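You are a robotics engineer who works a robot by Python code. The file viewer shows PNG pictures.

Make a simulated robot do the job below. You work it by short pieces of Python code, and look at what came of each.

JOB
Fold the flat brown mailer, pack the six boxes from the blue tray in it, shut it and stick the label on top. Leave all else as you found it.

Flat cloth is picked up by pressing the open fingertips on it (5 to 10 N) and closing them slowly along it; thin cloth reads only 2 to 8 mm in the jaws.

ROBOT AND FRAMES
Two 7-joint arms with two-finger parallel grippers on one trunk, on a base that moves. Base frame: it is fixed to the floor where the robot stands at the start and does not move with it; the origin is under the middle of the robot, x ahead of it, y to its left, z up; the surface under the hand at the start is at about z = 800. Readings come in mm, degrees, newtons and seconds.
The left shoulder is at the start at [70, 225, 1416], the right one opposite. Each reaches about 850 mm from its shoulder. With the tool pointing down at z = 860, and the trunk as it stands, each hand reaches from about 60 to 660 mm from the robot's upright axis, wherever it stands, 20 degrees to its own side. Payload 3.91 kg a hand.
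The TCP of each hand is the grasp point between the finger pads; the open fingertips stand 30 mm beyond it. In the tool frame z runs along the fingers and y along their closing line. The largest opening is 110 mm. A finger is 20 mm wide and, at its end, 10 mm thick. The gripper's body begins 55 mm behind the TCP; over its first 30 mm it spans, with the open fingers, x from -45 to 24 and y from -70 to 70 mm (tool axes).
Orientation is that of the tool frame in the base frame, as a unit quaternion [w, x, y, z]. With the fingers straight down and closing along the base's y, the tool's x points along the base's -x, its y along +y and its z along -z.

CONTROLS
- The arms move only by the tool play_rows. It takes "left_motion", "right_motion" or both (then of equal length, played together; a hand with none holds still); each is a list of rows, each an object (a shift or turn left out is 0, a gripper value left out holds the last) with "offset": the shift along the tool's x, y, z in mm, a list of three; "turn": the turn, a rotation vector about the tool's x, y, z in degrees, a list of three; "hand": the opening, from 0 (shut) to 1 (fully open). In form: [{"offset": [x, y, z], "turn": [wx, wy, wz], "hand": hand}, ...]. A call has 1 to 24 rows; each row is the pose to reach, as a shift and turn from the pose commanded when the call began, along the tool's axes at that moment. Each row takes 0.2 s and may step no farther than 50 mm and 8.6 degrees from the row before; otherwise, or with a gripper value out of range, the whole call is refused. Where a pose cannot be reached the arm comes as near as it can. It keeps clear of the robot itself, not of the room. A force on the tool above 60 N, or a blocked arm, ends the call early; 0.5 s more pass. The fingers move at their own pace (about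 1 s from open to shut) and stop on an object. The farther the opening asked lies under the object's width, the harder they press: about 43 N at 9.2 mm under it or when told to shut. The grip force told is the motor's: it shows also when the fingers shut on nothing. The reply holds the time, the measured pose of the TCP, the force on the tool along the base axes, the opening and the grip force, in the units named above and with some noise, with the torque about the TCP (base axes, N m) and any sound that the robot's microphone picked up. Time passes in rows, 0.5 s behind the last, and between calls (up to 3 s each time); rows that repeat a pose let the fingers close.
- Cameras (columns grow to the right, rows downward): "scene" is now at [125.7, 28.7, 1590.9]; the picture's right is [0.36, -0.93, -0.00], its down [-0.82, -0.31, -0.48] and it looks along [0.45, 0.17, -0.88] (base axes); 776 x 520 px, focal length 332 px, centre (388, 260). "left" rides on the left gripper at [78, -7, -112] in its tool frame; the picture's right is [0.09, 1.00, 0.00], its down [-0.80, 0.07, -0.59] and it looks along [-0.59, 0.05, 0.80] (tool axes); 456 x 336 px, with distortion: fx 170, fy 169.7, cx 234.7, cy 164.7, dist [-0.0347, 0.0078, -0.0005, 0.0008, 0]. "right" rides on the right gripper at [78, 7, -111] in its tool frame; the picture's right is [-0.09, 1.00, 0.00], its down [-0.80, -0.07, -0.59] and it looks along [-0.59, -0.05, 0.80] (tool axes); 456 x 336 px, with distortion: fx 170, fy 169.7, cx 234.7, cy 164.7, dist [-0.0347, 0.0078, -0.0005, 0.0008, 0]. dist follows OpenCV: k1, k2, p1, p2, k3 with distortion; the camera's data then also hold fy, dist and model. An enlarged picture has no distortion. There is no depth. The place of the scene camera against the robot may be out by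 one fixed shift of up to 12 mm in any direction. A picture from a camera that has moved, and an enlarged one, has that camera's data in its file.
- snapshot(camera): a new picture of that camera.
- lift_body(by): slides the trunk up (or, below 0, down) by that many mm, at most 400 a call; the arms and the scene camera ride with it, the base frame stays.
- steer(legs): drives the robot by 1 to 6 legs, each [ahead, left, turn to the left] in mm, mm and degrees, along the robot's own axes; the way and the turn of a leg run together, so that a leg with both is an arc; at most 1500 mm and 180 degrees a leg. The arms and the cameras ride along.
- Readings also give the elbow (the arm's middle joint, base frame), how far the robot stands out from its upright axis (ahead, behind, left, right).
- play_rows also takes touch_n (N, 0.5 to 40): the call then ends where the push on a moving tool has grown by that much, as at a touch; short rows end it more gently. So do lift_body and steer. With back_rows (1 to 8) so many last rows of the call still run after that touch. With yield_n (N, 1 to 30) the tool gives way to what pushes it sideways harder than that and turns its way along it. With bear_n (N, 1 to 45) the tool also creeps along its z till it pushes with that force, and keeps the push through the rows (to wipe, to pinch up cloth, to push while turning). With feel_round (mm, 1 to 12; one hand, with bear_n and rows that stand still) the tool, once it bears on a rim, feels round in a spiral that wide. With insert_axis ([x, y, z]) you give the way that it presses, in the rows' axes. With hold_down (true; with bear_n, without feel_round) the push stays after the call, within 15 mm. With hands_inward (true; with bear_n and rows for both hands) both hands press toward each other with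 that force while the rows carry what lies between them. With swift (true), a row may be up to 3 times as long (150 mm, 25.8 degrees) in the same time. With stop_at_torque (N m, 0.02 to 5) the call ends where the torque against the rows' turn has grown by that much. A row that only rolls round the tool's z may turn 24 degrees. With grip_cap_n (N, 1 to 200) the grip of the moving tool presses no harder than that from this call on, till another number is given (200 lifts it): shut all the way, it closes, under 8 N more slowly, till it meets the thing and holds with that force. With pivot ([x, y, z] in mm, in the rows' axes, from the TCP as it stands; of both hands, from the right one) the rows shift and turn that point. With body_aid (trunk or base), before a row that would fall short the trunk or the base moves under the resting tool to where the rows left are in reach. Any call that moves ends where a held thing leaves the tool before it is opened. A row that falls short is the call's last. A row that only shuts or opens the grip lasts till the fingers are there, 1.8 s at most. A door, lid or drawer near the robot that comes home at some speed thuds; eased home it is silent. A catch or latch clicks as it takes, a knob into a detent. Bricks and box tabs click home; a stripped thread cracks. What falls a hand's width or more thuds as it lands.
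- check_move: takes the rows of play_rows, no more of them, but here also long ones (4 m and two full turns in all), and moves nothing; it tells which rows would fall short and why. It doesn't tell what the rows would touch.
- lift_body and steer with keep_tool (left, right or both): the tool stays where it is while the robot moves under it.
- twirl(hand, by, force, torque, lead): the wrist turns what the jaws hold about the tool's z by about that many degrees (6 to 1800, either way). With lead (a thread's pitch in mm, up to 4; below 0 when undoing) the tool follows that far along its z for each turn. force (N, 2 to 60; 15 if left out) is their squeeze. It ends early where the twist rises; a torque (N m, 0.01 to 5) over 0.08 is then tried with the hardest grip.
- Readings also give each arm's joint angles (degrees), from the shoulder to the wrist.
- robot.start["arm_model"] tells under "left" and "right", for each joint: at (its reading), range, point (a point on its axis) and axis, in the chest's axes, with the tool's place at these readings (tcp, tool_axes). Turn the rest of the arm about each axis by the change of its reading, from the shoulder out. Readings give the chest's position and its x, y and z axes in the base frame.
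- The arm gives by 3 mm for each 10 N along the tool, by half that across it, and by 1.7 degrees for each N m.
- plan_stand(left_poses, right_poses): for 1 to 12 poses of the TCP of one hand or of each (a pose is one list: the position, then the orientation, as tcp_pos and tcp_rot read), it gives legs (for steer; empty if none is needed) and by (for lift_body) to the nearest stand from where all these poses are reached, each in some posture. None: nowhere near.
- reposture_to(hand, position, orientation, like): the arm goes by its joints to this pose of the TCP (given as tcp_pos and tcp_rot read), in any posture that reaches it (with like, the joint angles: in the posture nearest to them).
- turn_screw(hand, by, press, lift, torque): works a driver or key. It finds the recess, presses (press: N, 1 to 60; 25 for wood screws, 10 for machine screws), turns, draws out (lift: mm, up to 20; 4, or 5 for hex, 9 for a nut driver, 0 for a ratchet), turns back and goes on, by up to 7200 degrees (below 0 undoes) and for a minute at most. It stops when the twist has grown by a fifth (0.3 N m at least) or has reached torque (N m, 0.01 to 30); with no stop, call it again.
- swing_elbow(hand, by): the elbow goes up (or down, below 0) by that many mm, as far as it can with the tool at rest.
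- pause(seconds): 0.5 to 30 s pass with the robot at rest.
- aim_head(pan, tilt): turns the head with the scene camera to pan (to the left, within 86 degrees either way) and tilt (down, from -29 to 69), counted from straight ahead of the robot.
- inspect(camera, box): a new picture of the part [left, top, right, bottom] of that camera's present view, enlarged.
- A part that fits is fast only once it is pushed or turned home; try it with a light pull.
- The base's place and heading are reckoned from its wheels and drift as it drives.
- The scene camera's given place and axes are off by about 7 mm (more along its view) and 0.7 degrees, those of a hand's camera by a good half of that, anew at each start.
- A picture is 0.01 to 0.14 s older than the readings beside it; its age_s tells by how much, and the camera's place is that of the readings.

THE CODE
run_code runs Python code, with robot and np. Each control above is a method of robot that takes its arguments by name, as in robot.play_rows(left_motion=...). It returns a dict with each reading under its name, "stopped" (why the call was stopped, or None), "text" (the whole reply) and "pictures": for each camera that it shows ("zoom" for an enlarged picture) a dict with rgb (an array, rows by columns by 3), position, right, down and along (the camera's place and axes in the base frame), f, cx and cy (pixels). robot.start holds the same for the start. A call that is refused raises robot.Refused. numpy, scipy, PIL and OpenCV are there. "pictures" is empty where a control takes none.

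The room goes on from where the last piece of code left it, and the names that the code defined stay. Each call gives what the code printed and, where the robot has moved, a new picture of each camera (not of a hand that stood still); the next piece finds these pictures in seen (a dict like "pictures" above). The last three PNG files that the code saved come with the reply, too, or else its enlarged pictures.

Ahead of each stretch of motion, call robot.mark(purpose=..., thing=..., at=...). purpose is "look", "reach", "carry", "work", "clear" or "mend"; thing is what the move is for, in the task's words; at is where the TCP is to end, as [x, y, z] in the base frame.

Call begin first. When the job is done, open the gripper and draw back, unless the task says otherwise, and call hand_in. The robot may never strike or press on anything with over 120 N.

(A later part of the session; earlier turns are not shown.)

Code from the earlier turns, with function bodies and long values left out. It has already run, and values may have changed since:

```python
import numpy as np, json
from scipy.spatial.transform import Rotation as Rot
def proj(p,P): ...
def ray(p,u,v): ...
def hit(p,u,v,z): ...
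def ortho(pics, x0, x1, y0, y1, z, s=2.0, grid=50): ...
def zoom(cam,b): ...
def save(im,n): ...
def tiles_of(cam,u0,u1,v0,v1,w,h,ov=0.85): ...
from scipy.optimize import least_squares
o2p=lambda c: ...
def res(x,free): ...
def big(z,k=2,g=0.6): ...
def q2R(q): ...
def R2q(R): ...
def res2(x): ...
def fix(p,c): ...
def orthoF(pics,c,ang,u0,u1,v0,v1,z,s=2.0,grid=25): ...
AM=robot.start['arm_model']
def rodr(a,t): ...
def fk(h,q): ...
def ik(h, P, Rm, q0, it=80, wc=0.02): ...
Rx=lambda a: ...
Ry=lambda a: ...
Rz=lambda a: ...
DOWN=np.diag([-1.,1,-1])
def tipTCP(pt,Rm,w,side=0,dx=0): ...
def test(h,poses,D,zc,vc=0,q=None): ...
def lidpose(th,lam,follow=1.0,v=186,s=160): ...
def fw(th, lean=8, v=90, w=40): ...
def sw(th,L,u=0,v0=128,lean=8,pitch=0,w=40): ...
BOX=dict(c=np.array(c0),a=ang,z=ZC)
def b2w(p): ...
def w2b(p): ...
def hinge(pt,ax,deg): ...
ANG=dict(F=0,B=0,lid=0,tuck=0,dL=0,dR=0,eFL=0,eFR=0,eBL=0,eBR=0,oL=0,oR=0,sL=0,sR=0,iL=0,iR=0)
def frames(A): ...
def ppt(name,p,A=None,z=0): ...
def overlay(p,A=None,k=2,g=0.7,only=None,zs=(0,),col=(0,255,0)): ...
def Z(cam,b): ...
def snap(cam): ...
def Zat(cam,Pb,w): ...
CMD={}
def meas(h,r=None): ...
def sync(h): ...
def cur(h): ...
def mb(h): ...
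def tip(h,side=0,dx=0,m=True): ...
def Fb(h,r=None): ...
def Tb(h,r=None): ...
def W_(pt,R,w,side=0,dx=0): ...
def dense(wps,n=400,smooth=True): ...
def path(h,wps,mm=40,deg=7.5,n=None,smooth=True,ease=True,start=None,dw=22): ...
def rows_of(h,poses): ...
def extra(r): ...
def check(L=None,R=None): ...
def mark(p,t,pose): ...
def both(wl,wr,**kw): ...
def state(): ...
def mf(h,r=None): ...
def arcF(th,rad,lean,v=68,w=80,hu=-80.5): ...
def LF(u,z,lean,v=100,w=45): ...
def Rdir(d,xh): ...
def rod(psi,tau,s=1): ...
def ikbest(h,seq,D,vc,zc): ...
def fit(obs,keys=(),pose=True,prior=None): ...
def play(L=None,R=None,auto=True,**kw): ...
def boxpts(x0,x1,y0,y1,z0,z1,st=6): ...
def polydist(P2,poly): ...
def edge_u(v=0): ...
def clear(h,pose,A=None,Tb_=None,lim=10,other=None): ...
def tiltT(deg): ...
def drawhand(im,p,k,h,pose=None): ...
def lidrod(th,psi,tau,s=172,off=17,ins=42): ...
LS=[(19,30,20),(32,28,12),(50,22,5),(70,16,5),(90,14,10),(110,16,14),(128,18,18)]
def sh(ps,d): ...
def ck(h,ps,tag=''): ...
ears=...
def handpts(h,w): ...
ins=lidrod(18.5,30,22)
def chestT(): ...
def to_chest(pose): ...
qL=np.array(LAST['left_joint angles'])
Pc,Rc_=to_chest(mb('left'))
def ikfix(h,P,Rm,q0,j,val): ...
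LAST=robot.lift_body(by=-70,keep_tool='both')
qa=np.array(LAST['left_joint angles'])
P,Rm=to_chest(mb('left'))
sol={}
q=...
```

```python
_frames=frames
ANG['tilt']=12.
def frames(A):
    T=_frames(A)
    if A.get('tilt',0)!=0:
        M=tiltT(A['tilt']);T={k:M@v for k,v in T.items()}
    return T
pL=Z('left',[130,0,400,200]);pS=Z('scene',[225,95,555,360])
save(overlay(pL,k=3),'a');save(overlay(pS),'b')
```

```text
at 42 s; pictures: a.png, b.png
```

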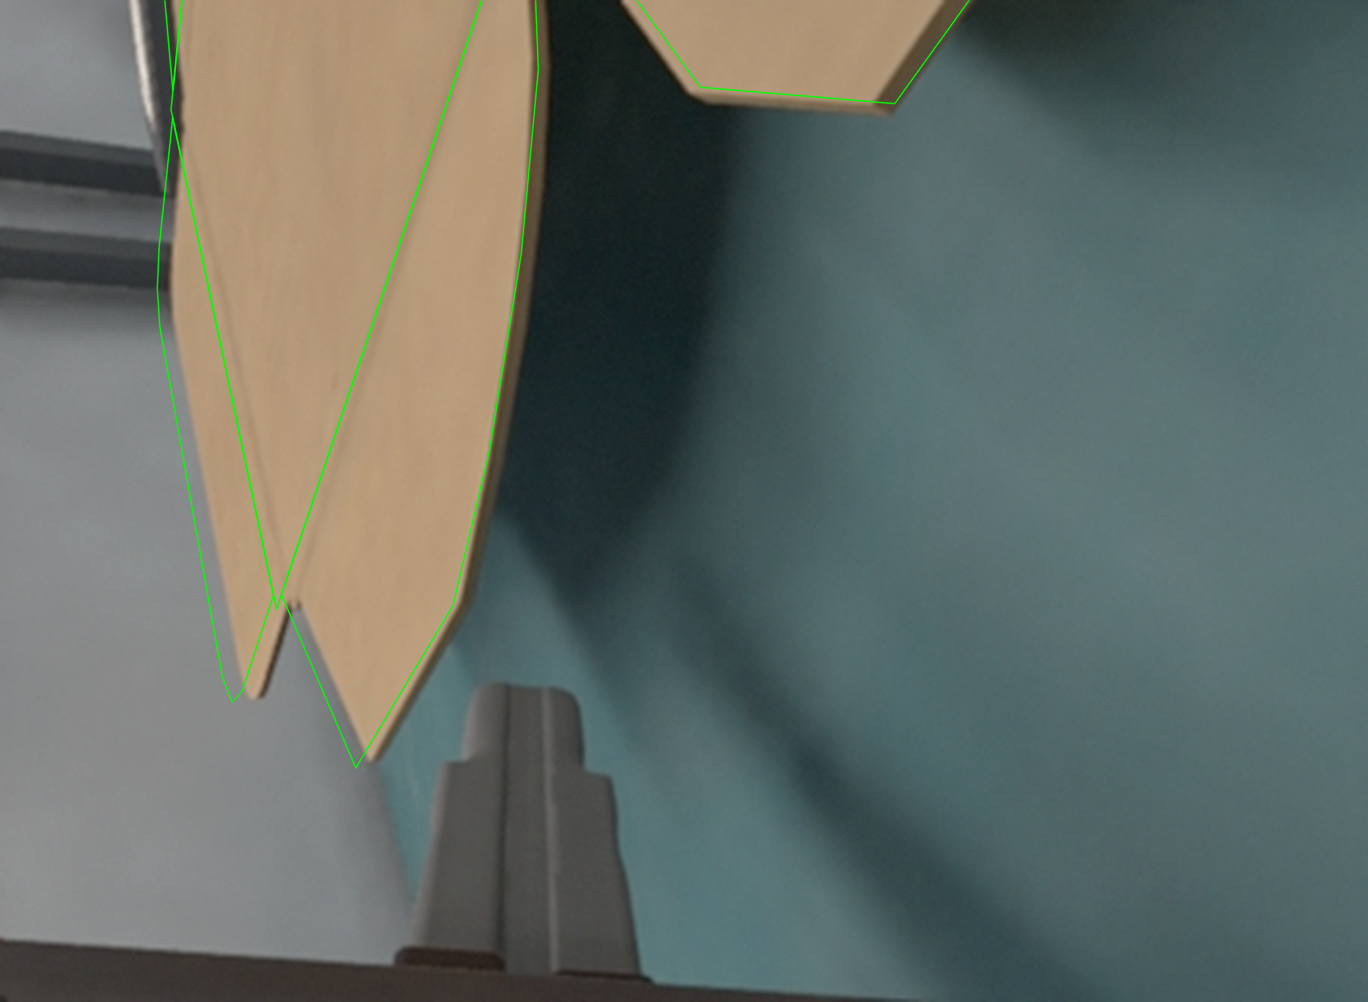

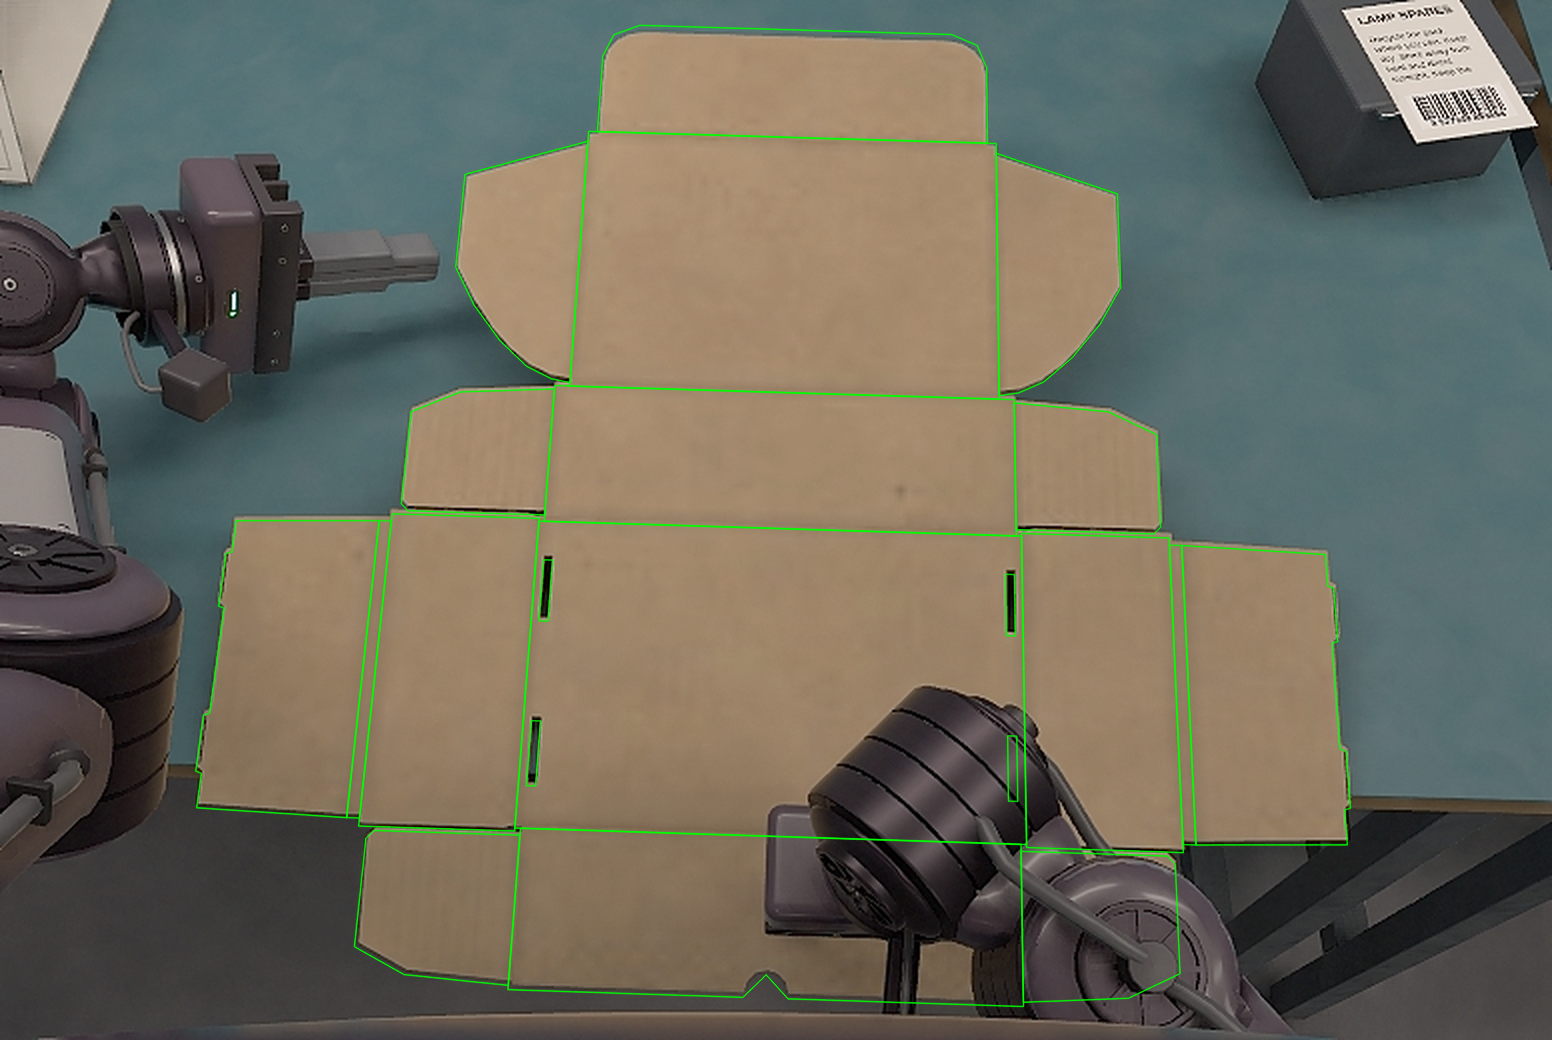

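```python
ins=lidrod(19,30,22,ins=38)
print(clear('left',ins,dict(ANG,tilt=12.5,B=-2),lim=15))
mark('reach','mailer lid (left dust flap)',ins)
play(path('left',[lidrod(18.3,30,22,ins=5),ins],mm=16))
RHB=W_([8,-55,1],Ry(-40)@DOWN,80,0,10)
wr=[W_([-112,-56,12],Ry(-10)@DOWN,72),W_([-20,-55,32],Ry(-34)@DOWN,80,0,10),W_([6,-55,16],Ry(-40)@DOWN,80,0,10),RHB]
Rp=path('right',wr,mm=22);ck('right',Rp)
mark('work','mailer floor (hold it down)',RHB)
play(None,Rp)
def vert(h): return [float(v) for v in CMD[h][1].T@np.array([0,0,-1.])]
try:
    r=play(None,[cur('right')]*2,bear_n=25,hold_down=True,insert_axis=vert('right'))
except robot.Refused as e: print('refused',e)
ANG.update(tilt=0,B=17)
pS=Z('scene',[225,95,555,360]);save(overlay(pS),'b')
```

```text
f+/dL:13 f-/dL:0 body/table:7
  >> left joints allow a turn about the tool's z of: [220.0, -270.0]
left tcp [253.8 180.2  33.4] tip [267.7 156.1  22.1] dev [ 0.4  0.6 -2. ] [-0.1  0.3  0.1] w 0.0 g 33.4 F [-0.9 -0.1  0.8] T [0.02 0.01 0.01] q [45, -2, 69, 29, -60, -68, 34]
right tcp [-121.3  -56.5   13.4] tip [-118.6  -56.4  -16.5] dev [ 0.3 -0.5  0.5] [ 0.1 -0.1 -0.1] w 69.9 g 0.0 F [-1.4 -0.5  1.9] T [0.04 0.02 0.06] q [-15, 19, -41, 124, -1, -96, 47]
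  chest [-402.7   -6.1  443.2] t 43.8
 every row is in reach
  >> right joints allow a turn about the tool's z of: [200.0, -360.0]
left tcp [254.7 179.2  33.1] tip [268.6 155.2  21.8] dev [ 0.9 -1.  -0.3] [0. 0. 0.] w 0.0 g 32.9 F [ 0.4  0.  -1.8] T [-0.03 -0.05 -0.02] q [45, -2, 69, 29, -60, -68, 34]
right tcp [ -1.5 -56.   32.6] tip [ 17.9 -56.1   9.6] dev [ 2.2 -1.   2.2] [ 0.  -0.1 -0.3] w 80.2 g 1.8 F [-0.1 -0.6  5. ] T [-0.03 -0.07 -0.03] q [44, 40, -96, 119, 0, -79, 96]
  chest [-400.7   -6.7  442.8] t 46.2
  >> right joints allow a turn about the tool's z of: [200.0, -360.0]
left tcp [254.4 179.   34.5] tip [268.4 155.   23.2] dev [-0.3 -0.2  1.4] [ 0.1 -0.1 -0. ] w 0.0 g 33.2 F [ 1.8  0.6 -2.1] T [-0.03 -0.01 -0.01] q [45, -2, 69, 29, -60, -68, 34]
right tcp [ -1.5 -56.9  29.2] tip [ 18.  -57.    6.4] dev [0. 0. 0.] [0. 0. 0.] w 80.0 g 0.5 F [-1.9 -1.2 21. ] T [-0.19 -0.18 -0.02] q [45, 40, -98, 118, 1, -79, 96]
  chest [-403.2   -6.3  443.5] t 46.9
at 47 s; pictures: scene, right, left, b.png
```

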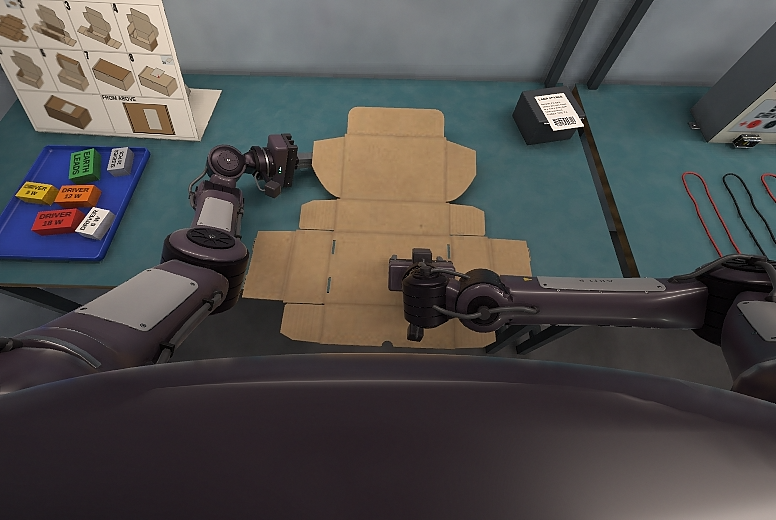

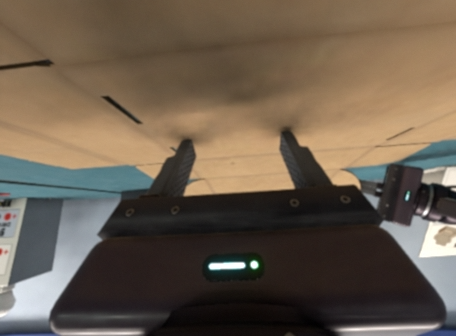

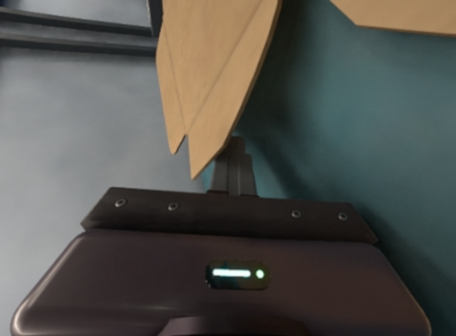

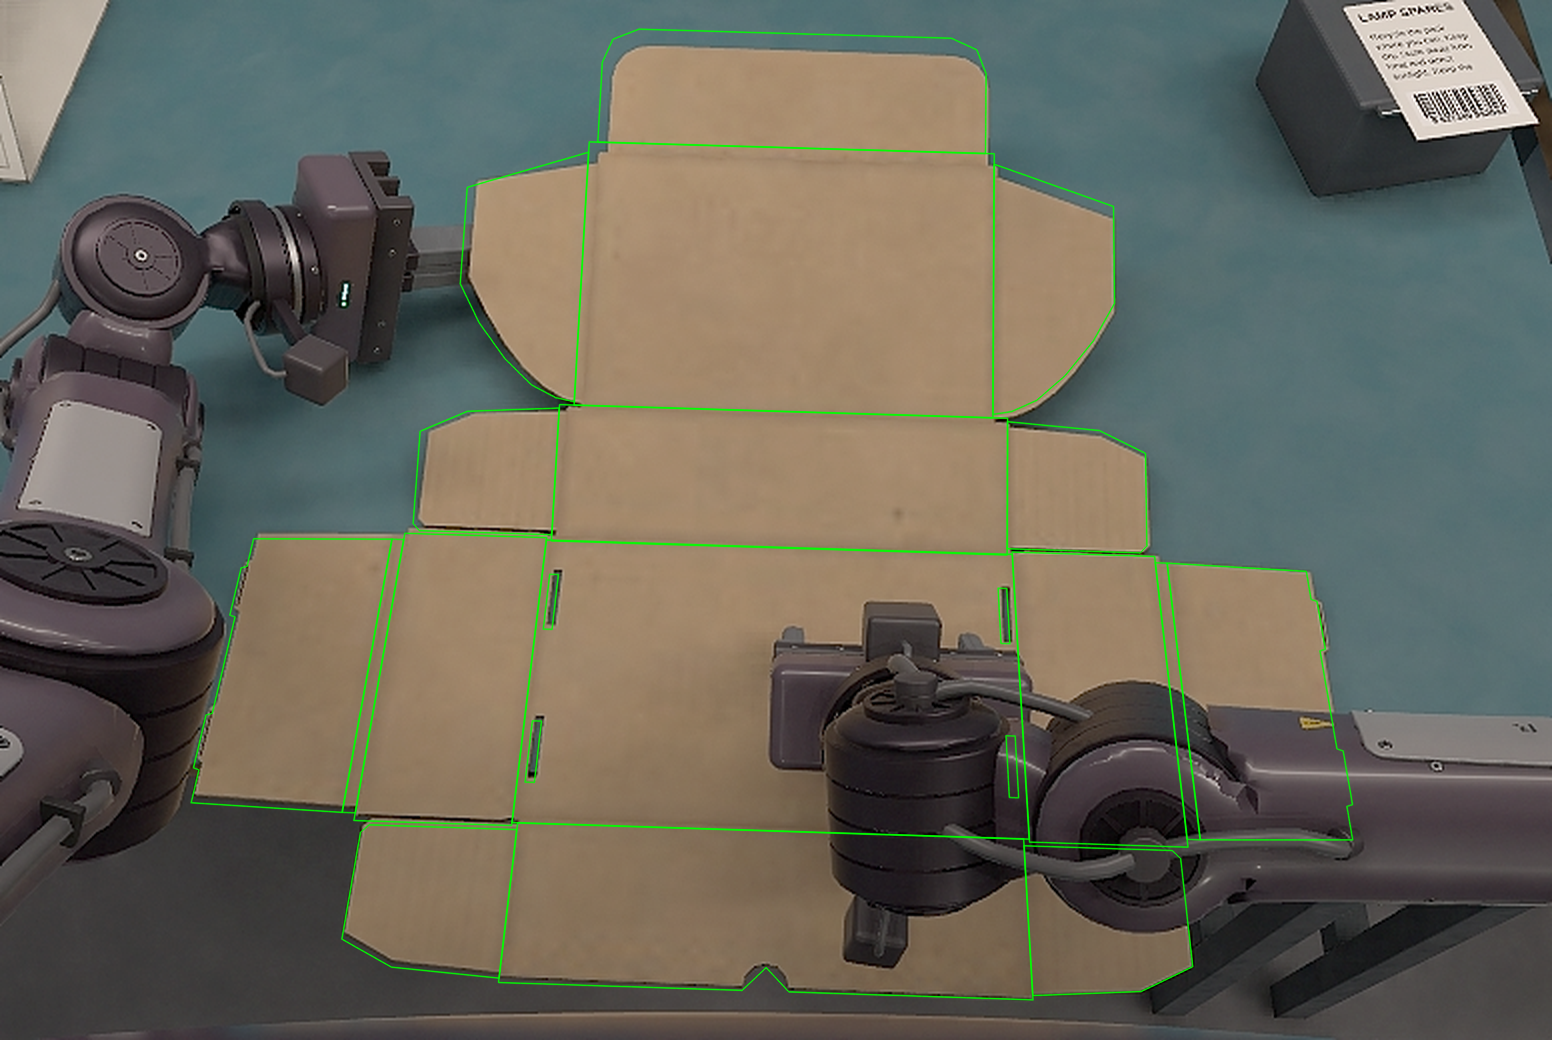

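```python
seq=[lidrod(32,28,12,ins=44),lidrod(50,22,5,ins=48),lidrod(68,16,5,ins=48)]
Lp=path('left',seq,mm=22,deg=5)
ck('left',Lp);ck('left',Lp+path('left',[lidrod(*x) for x in LS[4:]],start=Lp[-1]))
mark('work','mailer back wall',seq[-1])
play(Lp+[Lp[-1]]*2);print(mf('left'))
ANG.update(B=55,lid=10,dL=15)
pS=Z('scene',[225,95,555,360]);save(overlay(pS),'b')
pL=snap('left');save(overlay(pL,k=3),'a')
```

```text
left hand would fall short: row 7, 8, 9 (row 7: the arm would meet the robot's body; short by 21.0 mm and 2.0 degrees; another posture of the arm reaches the last pose; with body_aid the robot looks for a place from which the rows
 left hand would fall short: row 7, 8, 9, 10, 11, 12, 13, 14, 15 (row 7: the arm would meet the robot's body; short by 21.0 mm and 2.0 degrees; another posture of the arm reaches the last pose; with body_aid the robot looks for a p
  >> left hand out of reach, approached as far as the arm can: row 7 (row 7: the arm would meet the robot's body; short by 21.0 mm and 2.0 degrees) | left joints allow a turn about the tool's z of: [0.0, -10.0]
left tcp [205.9 171.3 125.1] tip [216.8 143.5 122.5] dev [ 39.3   2.5 -24.9] [ 0.1 -0.1  5.4] w 0.0 g 33.2 F [ 0.2  5.4 -0.4] T [0.01 0.   0.07] q [55, -19, 73, 57, 53, -116, -72]
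right tcp [ -1.5 -56.9  29.1] tip [ 18.1 -57.    6.4] dev [ 0.   0.  -0.1] [-0.  -0.3 -0.1] w 80.0 g 0.4 F [-2.8 -4.5 24.9] T [-0.15 -0.26 -0.05] q [46, 40, -98, 118, 1, -79, 96]
  chest [-403.    -6.1  441.3] t 50.8
None
at 51 s; pictures: scene, left, b.png, a.png
```

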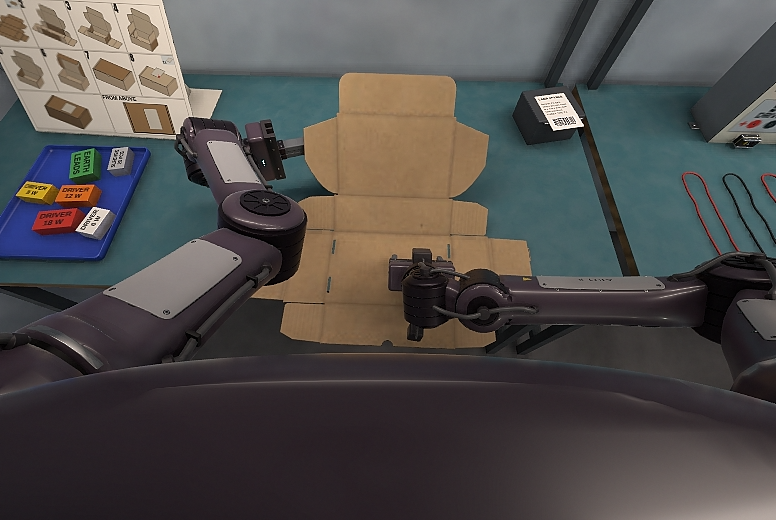

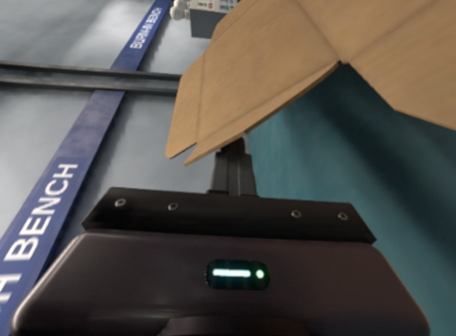

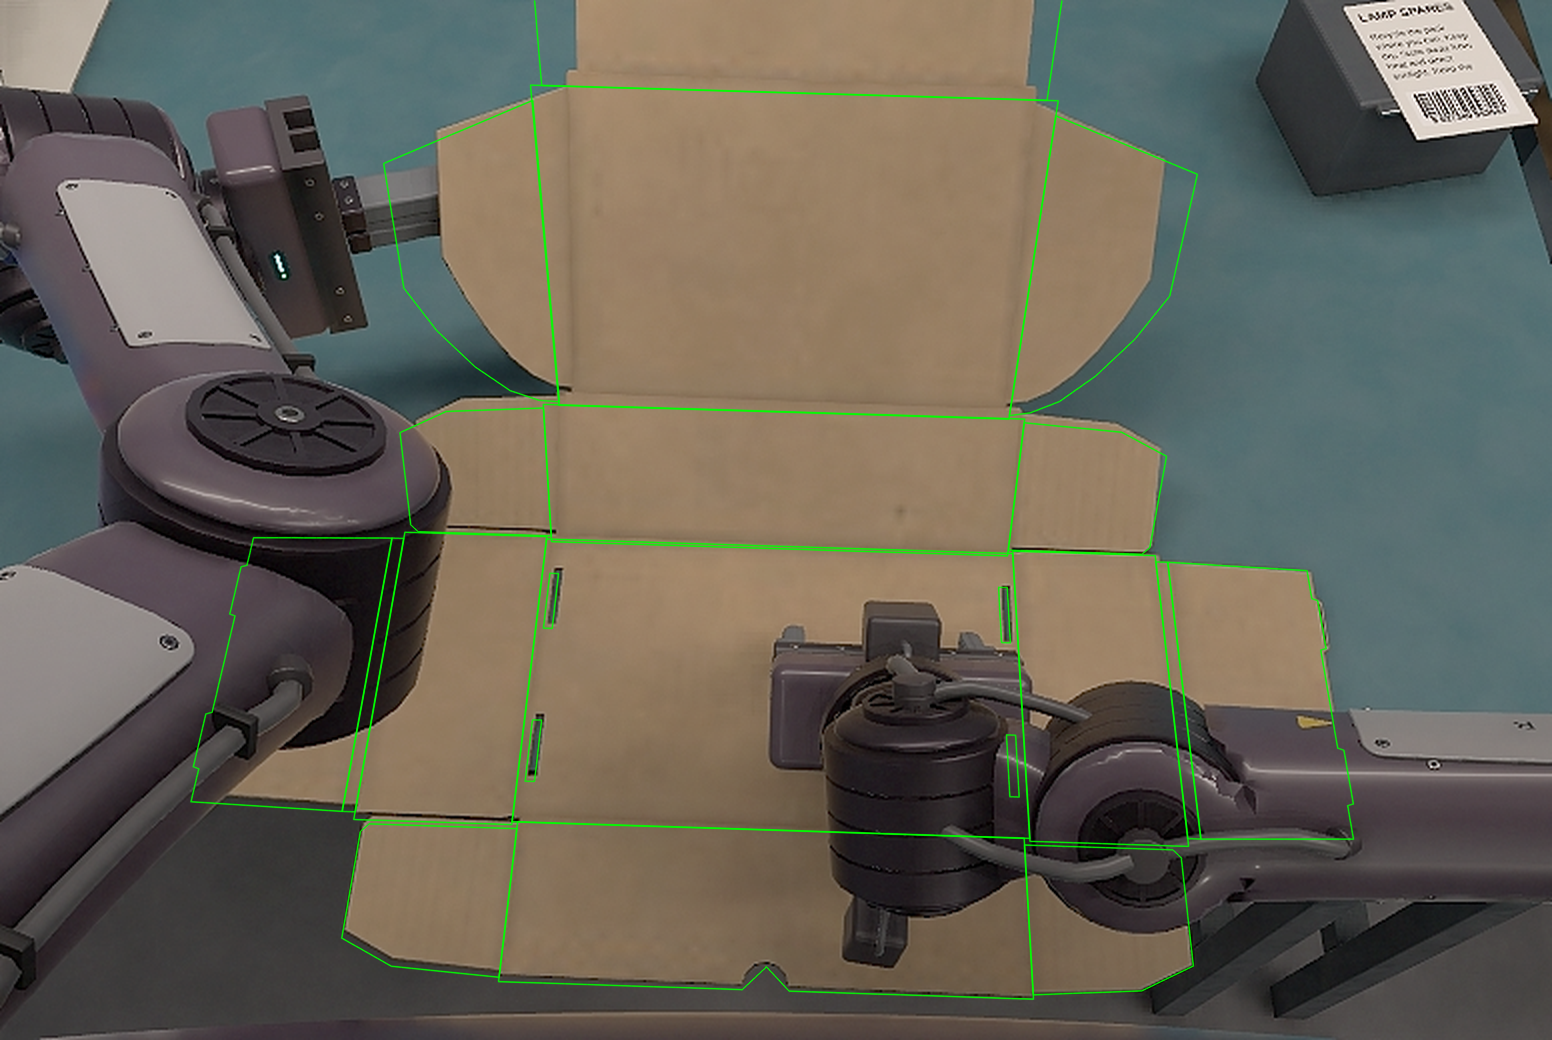

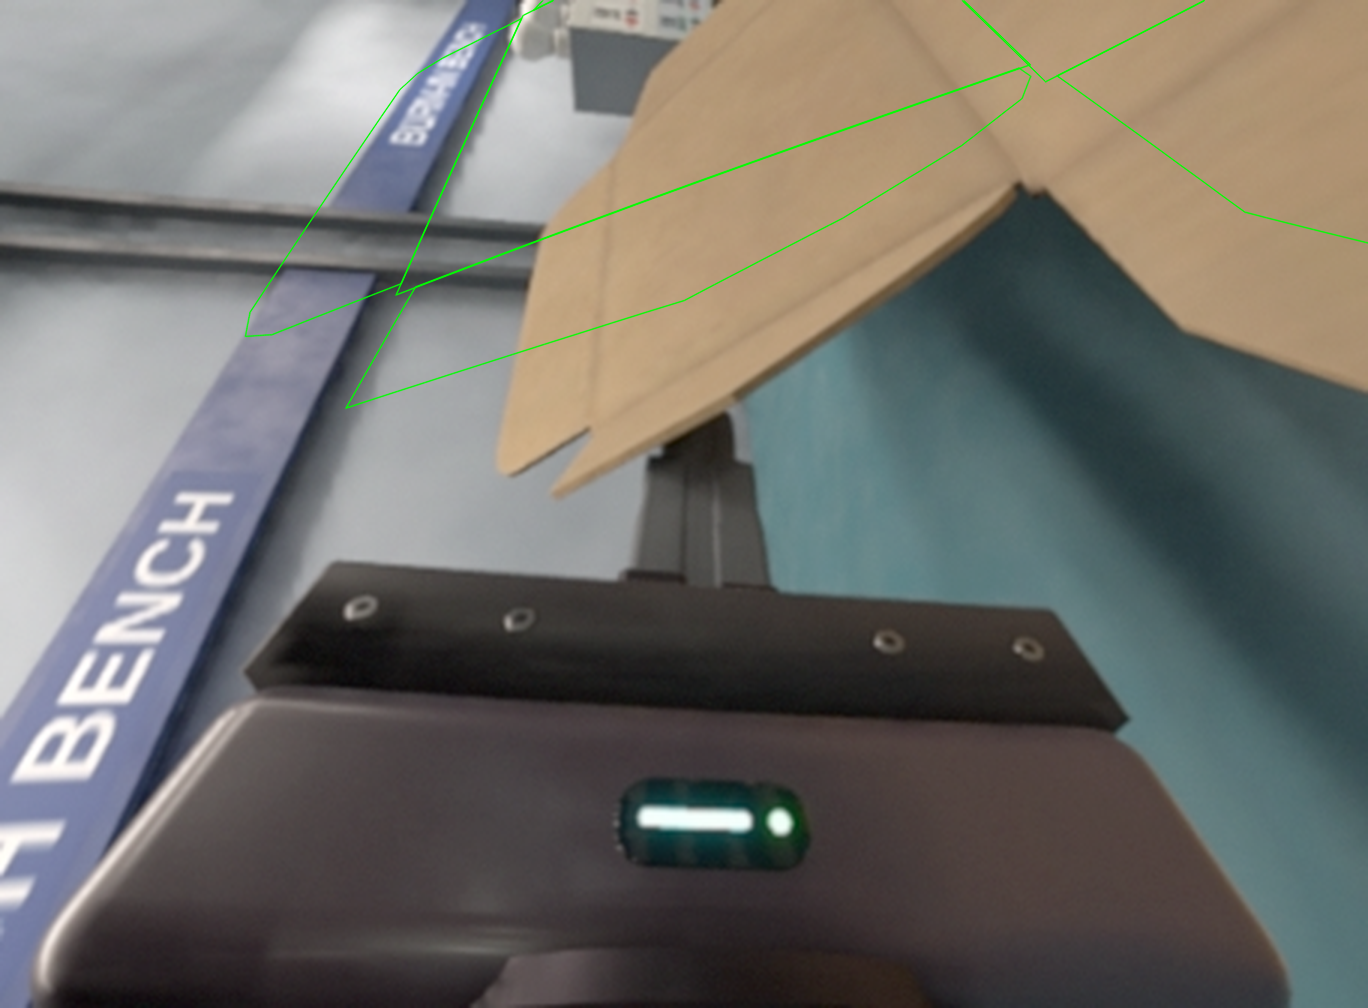

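```python
LAST=robot.pause(seconds=1.0);print(mf('left'),mf('right'));sync('left');state()
pS=Z('scene',[225,55,555,360]);pL=snap('left')
save(big(pS),'b');save(big(pL,3),'a')
```

```text
[ 1.62  4.71 -1.32] [-1.86 -3.38 24.88]
left tcp [205.9 171.3 125.1] tip [216.8 143.5 122.5] dev [0. 0. 0.] [0. 0. 0.] w 0.0 g 33.4 F [ 1.9  4.5 -1.1] T [0.05 0.01 0.06] q [55, -19, 73, 57, 53, -116, -72]
right tcp [ -1.5 -56.9  29.1] tip [ 18.1 -57.    6.4] dev [ 0.   0.  -0.1] [-0.  -0.3 -0.1] w 80.0 g 0.7 F [-0.8 -2.8 24.3] T [-0.14 -0.22 -0.01] q [46, 40, -98, 118, 1, -79, 96]
  chest [-403.    -6.   441.3] t 51.8
at 52 s; pictures: scene, b.png, a.png
```

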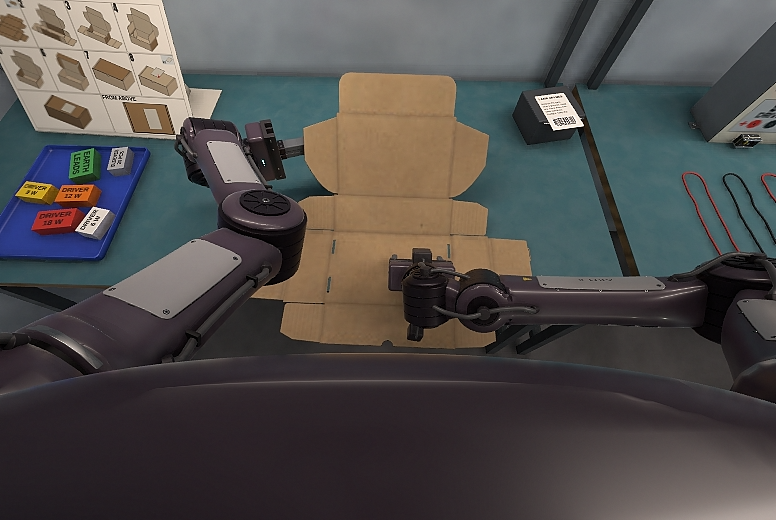

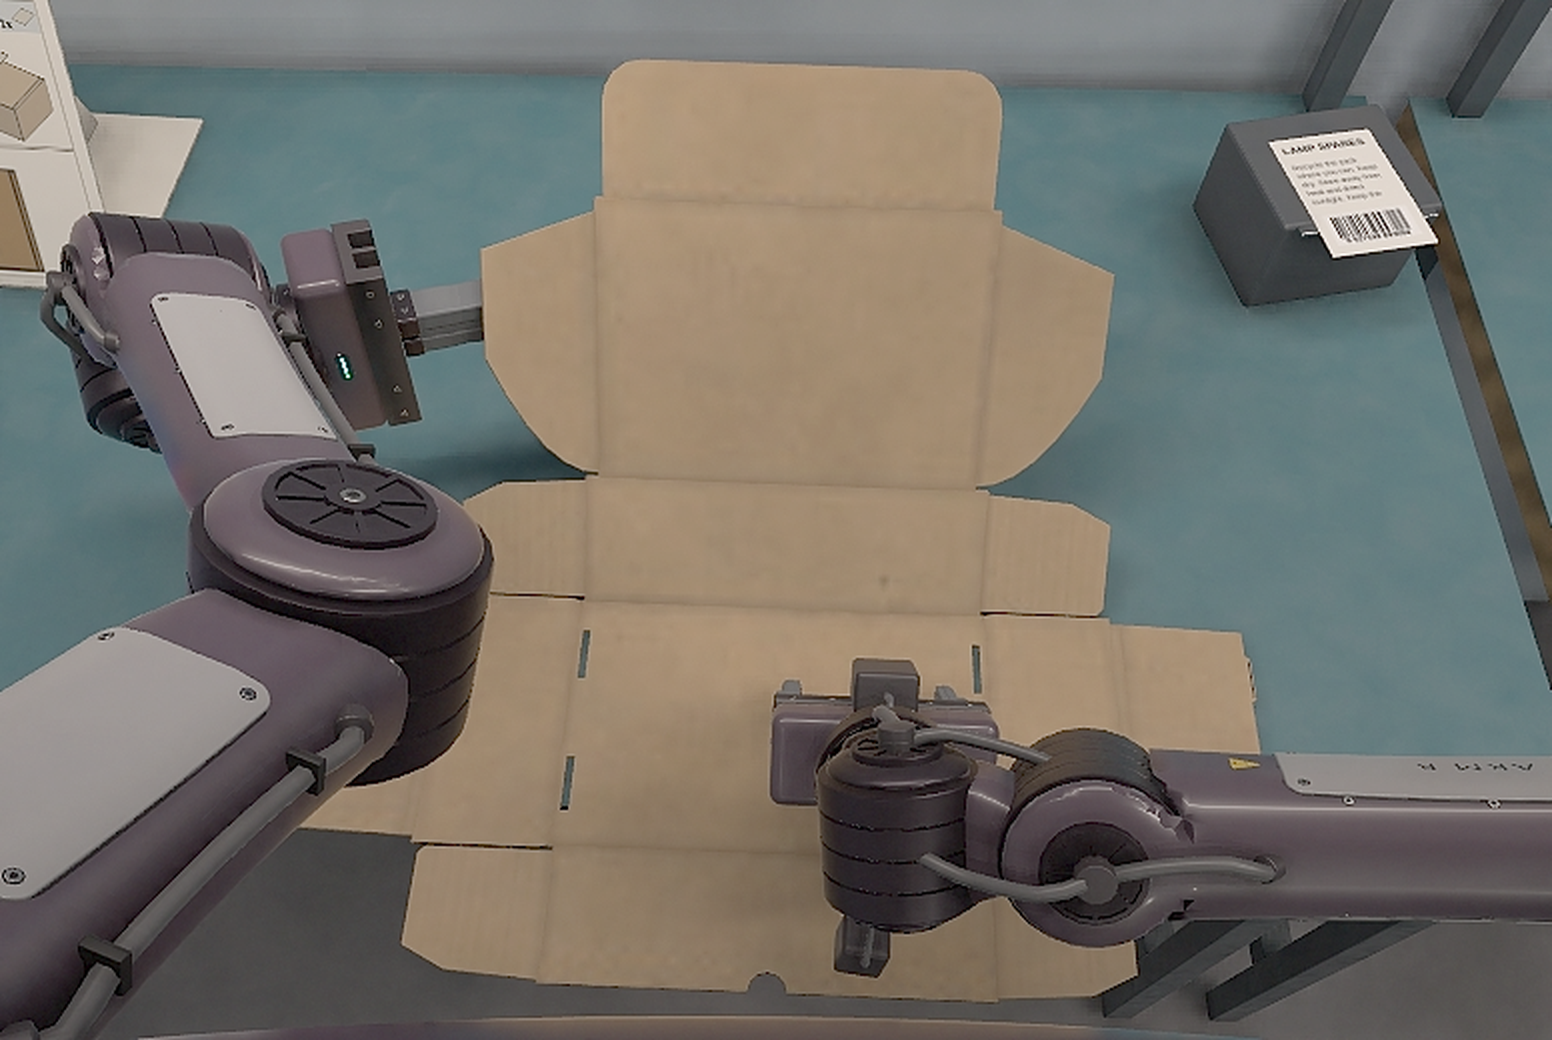

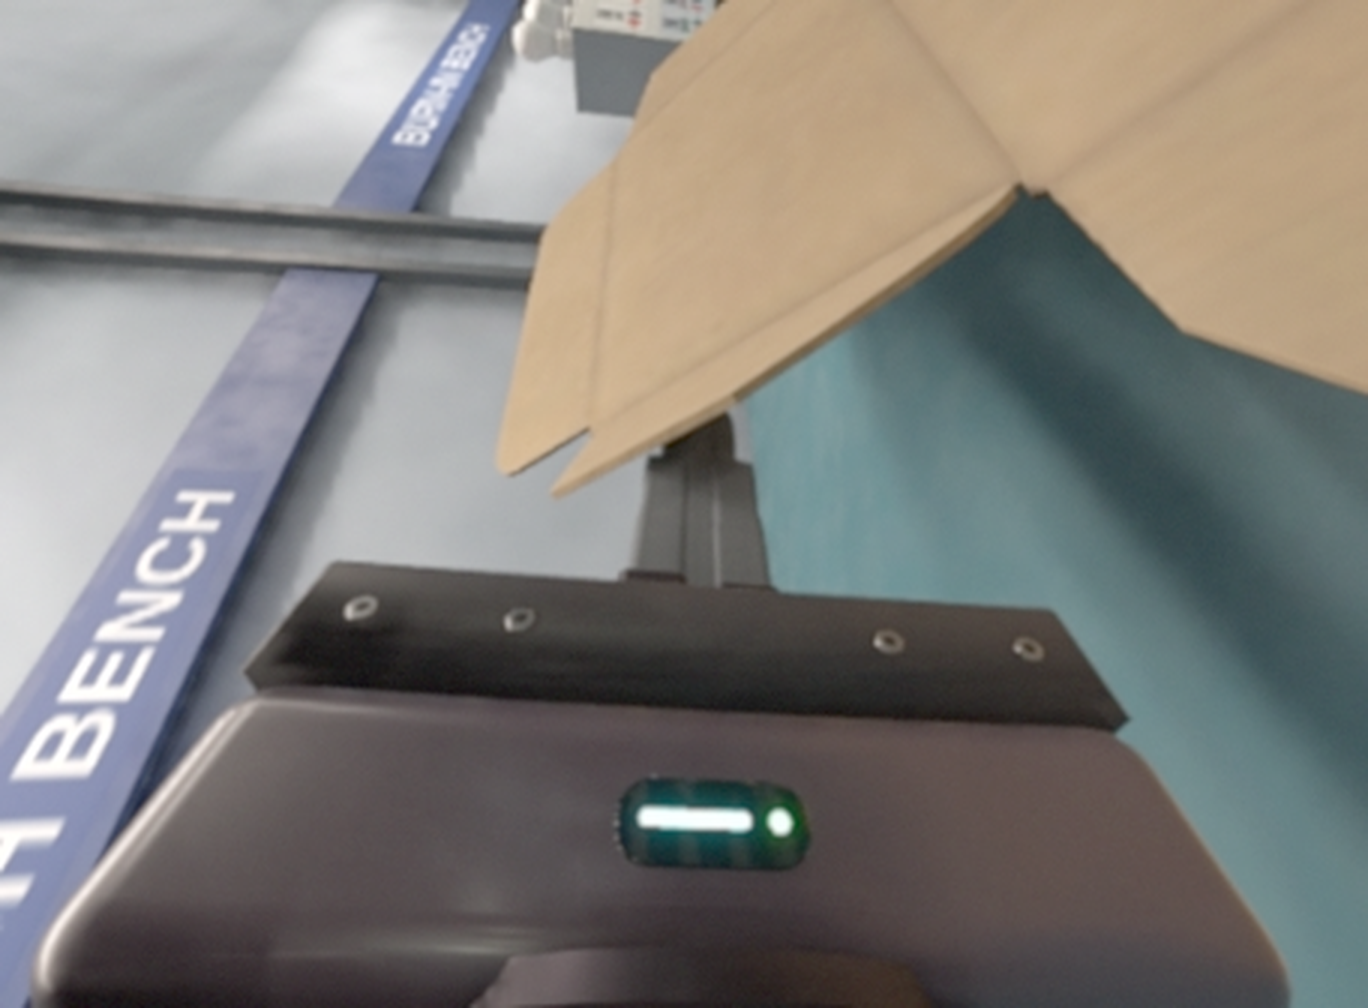

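```python
obs=[(pS,2,(1241,633),'iR',(76.5,-289.5)),(pS,2,(1109,620),'oR',(83,-207)),(pS,2,(412,841),'oL',(-83,207)),(pS,2,(401,944),'eFL',(-142,202.7)),(pS,2,(537,983),'F',(-160,125.7)),
(pS,2,(1109,526),'eBR',(142,-202.7)),(pS,2,(1073,504),'eBR',(154.5,-177)),(pS,2,(988,492),'B',(160,-125.7)),(pS,2,(585,477),'B',(160,125.7)),
(pS,2,(595,197),'lid',(319.5,117.5)),(pS,2,(1001,211),'lid',(319.5,-117.5)),(pS,2,(1114,274),'dR',(289,-186.3)),(pS,2,(1103,377),'dR',(230,-186.3)),(pS,2,(481,250),'dL',(289,186.3)),
(pL,3,(552,493),'dL',(289,186.3)),(pL,3,(733,397),'dL',(230,186.3)),(pL,3,(1040,187),'B',(160,125.7)),(pL,3,(1186,324),'eBL',(154.5,177))]
ANG.update(B=40,lid=5,dL=10)
fit(obs,('B','lid','dL','dR'))
qa=np.array(LAST['left_joint angles'])
for ps,ta in((22,5),(35,5),(45,5),(55,5),(50,15)):
    pose=lidrod(50,ps,ta,ins=42);P,Rm=to_chest(pose);print(ps,ta,clear('left',pose,lim=15))
    for q0 in([50,-15,73,55,-30,-95,0],):
        q=np.array(q0,float)
        for j3 in(80,60,40,10,-20,-50):
            q,e=ikfix('left',P,Rm,q,2,j3);print('   ',q.round().astype(int).tolist(),round(e,1),fk('left',q)[2][3].round().tolist())
```

```text
shift [ 2.  -1.8 -0.5] {'B': np.float64(37.1), 'lid': np.float64(8.1), 'dL': np.float64(32.4), 'dR': np.float64(-1.5)} res [0.1, -0.2, 0.1, -0.8, 0.1, 0.7, -0.1, 0.4, -0.3, 0.3, 1.6, -0.3, -0.6, -0.2, 1.3, -0.3, 0.6, -0.3, -0.1, 0.8, 1.1, 1.0, 0.5, -0.1, -0.7, 0.8, 0.5, -0.9, -2.0, 1.9, -0.8, 0.4, 1.0, 1.4, 1.3, 0.3]
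22 5 f+/dL:11 f-/dL:5
    [58, -18, 80, 55, 43, -111, -65] 0.0 [315.0, 149.0, -150.0]
    [58, -8, 60, 37, 84, -115, -97] 26.0 [324.0, 196.0, -150.0]
    [48, -17, 40, 61, 84, -115, -82] 77.8 [291.0, 147.0, -183.0]
    [33, -15, 10, 83, 84, -115, -58] 147.2 [241.0, 149.0, -232.0]
    [30, 0, -20, 94, 84, -115, -29] 219.1 [231.0, 216.0, -250.0]
    [34, 16, -50, 107, 84, -106, 12] 280.7 [242.0, 293.0, -233.0]
35 5 f-/dL:10
    [59, -16, 80, 52, 84, -108, -102] 0.5 [320.0, 159.0, -146.0]
    [52, -19, 60, 61, 84, -115, -90] 34.2 [299.0, 140.0, -169.0]
    [43, -21, 40, 74, 84, -115, -75] 79.1 [271.0, 126.0, -196.0]
    [31, -15, 10, 88, 84, -115, -50] 145.6 [234.0, 150.0, -238.0]
    [30, 2, -20, 96, 84, -115, -19] 213.2 [232.0, 226.0, -249.0]
    [29, 15, -50, 111, 84, -89, 29] 259.6 [219.0, 288.0, -250.0]
45 5 f-/dL:11
    [42, -21, 80, 61, -84, -58, 57] 16.4 [260.0, 135.0, -211.0]
    [32, -14, 60, 62, -84, -40, 68] 4.7 [232.0, 165.0, -243.0]
    [24, -6, 40, 65, -78, -23, 77] 0.0 [204.0, 206.0, -266.0]
    [16, 12, 10, 71, -60, 3, 94] 0.0 [168.0, 290.0, -274.0]
    [17, 33, -20, 77, -32, 20, 117] 0.0 [159.0, 380.0, -238.0]
    [28, 46, -50, 80, -5, 25, 138] 0.0 [180.0, 430.0, -185.0]
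55 5 f-/dL:10
    [39, -23, 80, 66, -84, -52, 58] 11.6 [249.0, 124.0, -216.0]
    [28, -22, 60, 73, -76, -38, 65] 0.0 [209.0, 127.0, -245.0]
    [19, -13, 40, 75, -68, -23, 75] 0.0 [176.0, 168.0, -274.0]
    [10, 8, 10, 80, -48, -1, 95] 0.0 [135.0, 268.0, -288.0]
    [11, 32, -20, 84, -20, 11, 120] 0.0 [135.0, 375.0, -249.0]
    [24, 46, -50, 85, 4, 13, 140] 0.0 [167.0, 430.0, -192.0]
50 15 f-/dL:9
    [43, -23, 80, 68, -84, -66, 61] 11.4 [262.0, 124.0, -204.0]
    [32, -21, 60, 74, -78, -52, 69] 0.0 [224.0, 131.0, -237.0]
    [22, -12, 40, 76, -72, -36, 80] 0.0 [193.0, 176.0, -268.0]
    [14, 10, 10, 80, -56, -12, 99] 0.0 [155.0, 281.0, -280.0]
    [16, 34, -20, 85, -32, 4, 122] 0.0 [153.0, 387.0, -235.0]
    [29, 49, -50, 87, -10, 10, 141] 0.0 [179.0, 441.0, -173.0]
at 52 s; pictures: none, as the robot has not moved
```

```python
def ok(h,ps,show=True):
    idx=np.unique(np.round(np.linspace(0,len(ps)-1,min(len(ps),24))).astype(int))
    t=robot.check_move(**{h+'_motion':rows_of(h,[ps[i] for i in idx])})['text']
    good='every row is in reach' in t
    if show and not good:print('   CHECK',h,len(ps),t[:260])
    return good
def go(L=None,R=None,**kw):
    if (L and not ok('left',L)) or (R and not ok('right',R)):
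        raise RuntimeError('check failed; nothing moved')
    return play(L,R,**kw)
Arest=dict(ANG,B=22,lid=-1,dL=18)
print(ppt('dL',[(230,186.3),(289,186.3),(250,117.5)],Arest).round())
rest=[lidrod(25,20,10,ins=-25),lidrod(25,20,8,ins=55)]+[lidrod(th,ps,ta,ins=55) for th,ps,ta in((50,15,0),(70,10,2),(90,8,8),(115,12,12))]
for name,out in dict(
 a=[W_([205,205,105],rod(35,8),0),W_([185,235,95],rod(65,12),0)],
 b=[W_([205,205,105],rod(30,12),0),W_([170,240,95],rod(80,20),0)],
 c=[W_([212,205,105],rod(30,5),0),W_([200,225,85],rod(55,0),0)],
 d=[W_([212,205,100],rod(30,15),0),W_([150,240,85],rod(70,35),0)]).items():
    Lp=path('left',out,mm=25,deg=7)
    print(name,len(Lp),ok('left',Lp),ok('left',Lp+path('left',rest,start=Lp[-1])))
    print('    ',[clear('left',p,Arest,lim=6) for p in Lp])
```

```text
[[212. 182.  74.]
 [267. 182.  95.]
 [238. 117.  61.]]
   CHECK left 8 left hand would fall short: row 3, 4, 5, 6, 7, 8 (row 3: the arm would meet the robot's body; short by 20.0 mm and 6.0 degrees; another posture of the arm reaches the last pose; with body_aid the robot looks for a place from which the rows are in reach)
   CHECK left 25 left hand would fall short: row 3, 4, 5, 6, 7, 8, 9, 10, 19, 20, 21, 22, 23, 24 (row 3: the arm would meet the robot's body; short by 20.0 mm and 6.0 degrees; another posture of the arm reaches the last pose; with body_aid the robot looks for a place from whic
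a 8 False False
     ['', '', '', '', '', '', '', '']
   CHECK left 11 left hand would fall short: row 4, 5, 6, 7, 8, 9, 10, 11 (row 4: the arm would meet the robot's body; short by 5.0 mm and 6.0 degrees; another posture of the arm reaches the last pose; with body_aid the robot looks for a place from which the rows are in reach)
   CHECK left 30 left hand would fall short: row 3, 4, 5, 6, 7, 8, 9, 10, 11, 12, 13, 20, 21, 22, 23, 24 (row 3: the arm would meet the robot's body; short by 20.0 mm and 9.0 degrees; another posture of the arm reaches the last pose; with body_aid the robot looks for a place f
b 11 False False
     ['', '', '', '', '', '', '', '', '', '', '']
   CHECK left 8 left hand would fall short: row 7 (row 7: the arm would meet the robot's body; short by 9.0 mm and 6.0 degrees; another posture of the arm reaches the last pose; with body_aid the robot looks for a place from which the rows are in reach)
   CHECK left 23 left hand would fall short: row 7, 19, 20, 21, 22, 23 (row 7: the arm would meet the robot's body; short by 9.0 mm and 6.0 degrees; another posture of the arm reaches the last pose; with body_aid the robot looks for a place from which the rows are in reach)
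c 8 False False
     ['', '', '', '', '', '', '', '']
   CHECK left 10 left hand would fall short: row 4, 5, 6, 7, 8, 9, 10 (row 4: the arm would meet the robot's body; short by 4.0 mm and 5.0 degrees; another posture of the arm reaches the last pose; with body_aid the robot looks for a place from which the rows are in reach)
   CHECK left 28 left hand would fall short: row 4, 5, 6, 7, 8, 9, 10, 11, 12, 21, 22, 23, 24 (row 4: the arm would meet the robot's body; short by 13.0 mm and 13.0 degrees; another posture of the arm reaches the last pose; with body_aid the robot looks for a place from which 
d 10 False False
     ['', '', '', '', '', '', '', '', '', '']
at 52 s; pictures: scene
```

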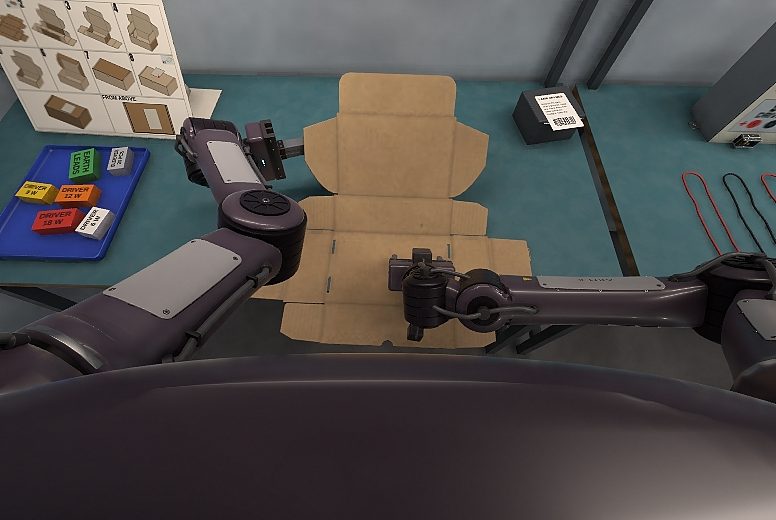

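```python
def from_chest(P,R):
    c,M=chestT();M=Rot.from_matrix(M).as_matrix();return w2b(M@P+c),Rz(-BOX['a'])@M@R
def simjoint(h,qa,qb,A,w=0,n=11):
    for t in np.linspace(0,1,n):
        q=qa+(qb-qa)*t;p,R,pts,_=fk(h,q);P,Rb=from_chest(p,R)
        print(round(t,1),'tip',(P+Rb[:,2]*30).round(),'wr',from_chest(pts[5],R)[0].round(),'el',from_chest(pts[3],R)[0].round(),clear(h,(P,Rb,w),A,lim=20))
qa=np.array(LAST['left_joint angles'])
wd=W_([232,225,85],rod(24,15),0)
print(ok('left',path('left',[W_([215,190,110],rod(22,8),0),wd],mm=20)))
P,Rm=to_chest(wd);q=qa.copy();c=[]
for j3 in(70,75,80,85,90):
    for s in([50,-8,j3,45,40,-105,-60],[50,-8,j3,45,-60,-80,30]):
        q,e=ikfix('left',P,Rm,s,2,j3)
        if e<1:c.append(q);print(q.round())
tgt=W_([222,215,48],rod(22,14),0);P,Rm=to_chest(tgt)
qb,e=ikfix('left',P,Rm,[44,39,-50,51,-45,34,113],2,-45);print(qb.round(),e)
for q in (c[0],c[-1]):print(q.round());simjoint('left',q,qb,Arest)
```

```text
True
[ 52.  19.  70.   2. -75. -68.  41.]
[  59.   -4.   75.   39.   53. -104.  -72.]
[ 51.  17.  75.   5. -74. -73.  41.]
[  58.   -9.   80.   49.   27. -105.  -50.]
[ 51.  15.  80.   9. -75. -78.  41.]
[  58.  -11.   85.   52.   10. -105.  -36.]
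[ 51.  12.  85.  13. -74. -83.  40.]
[  58.  -11.   90.   52.   -6. -105.  -23.]
[ 52.   9.  90.  17. -73. -89.  38.]
[ 52.  29. -45.  22. -71.  43.  83.] 12.386691263939081
[ 52.  19.  70.   2. -75. -68.  41.]
0.0 tip [232. 225.  85.] wr [145. 419. 142.] el [-128.  341.  276.] 
0.1 tip [244. 240.  75.] wr [145. 424. 144.] el [-127.  344.  280.] 
0.2 tip [256. 254.  68.] wr [145. 428. 146.] el [-126.  347.  283.] 
0.3 tip [266. 265.  65.] wr [146. 430. 148.] el [-125.  348.  286.] 
0.4 tip [274. 272.  65.] wr [147. 430. 149.] el [-124.  350.  288.] 
0.5 tip [278. 272.  66.] wr [148. 429. 149.] el [-124.  351.  290.] 
0.6 tip [279. 267.  67.] wr [148. 425. 147.] el [-124.  352.  291.] 
0.7 tip [273. 257.  67.] wr [147. 420. 142.] el [-125.  353.  291.] 
0.8 tip [262. 243.  64.] wr [143. 415. 134.] el [-126.  354.  290.] 
0.9 tip [243. 228.  59.] wr [138. 410. 122.] el [-127.  355.  289.] 
1.0 tip [218. 213.  51.] wr [129. 405. 108.] el [-129.  357.  288.] 
[ 52.   9.  90.  17. -73. -89.  38.]
0.0 tip [232. 225.  85.] wr [146. 419. 142.] el [-119.  293.  261.] 
0.1 tip [256. 240.  91.] wr [155. 423. 160.] el [-118.  303.  266.] 
0.2 tip [277. 250.  98.] wr [163. 422. 174.] el [-117.  311.  271.] 
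0.3 tip [293. 254. 104.] wr [169. 418. 183.] el [-117.  318.  276.] 
0.4 tip [304. 253. 108.] wr [173. 412. 187.] el [-117.  325.  280.] 
0.5 tip [308. 248. 109.] wr [175. 405. 185.] el [-117.  330.  284.] 
0.6 tip [306. 239. 105.] wr [173. 399. 178.] el [-118.  336.  286.] 
0.7 tip [295. 228.  97.] wr [168. 395. 166.] el [-120.  341.  288.] 
0.8 tip [277. 219.  84.] wr [159. 394. 149.] el [-122.  346.  288.] 
0.9 tip [251. 213.  69.] wr [146. 397. 130.] el [-125.  351.  288.] 
1.0 tip [218. 213.  51.] wr [129. 405. 108.] el [-129.  357.  288.]
at 52 s; pictures: scene
```

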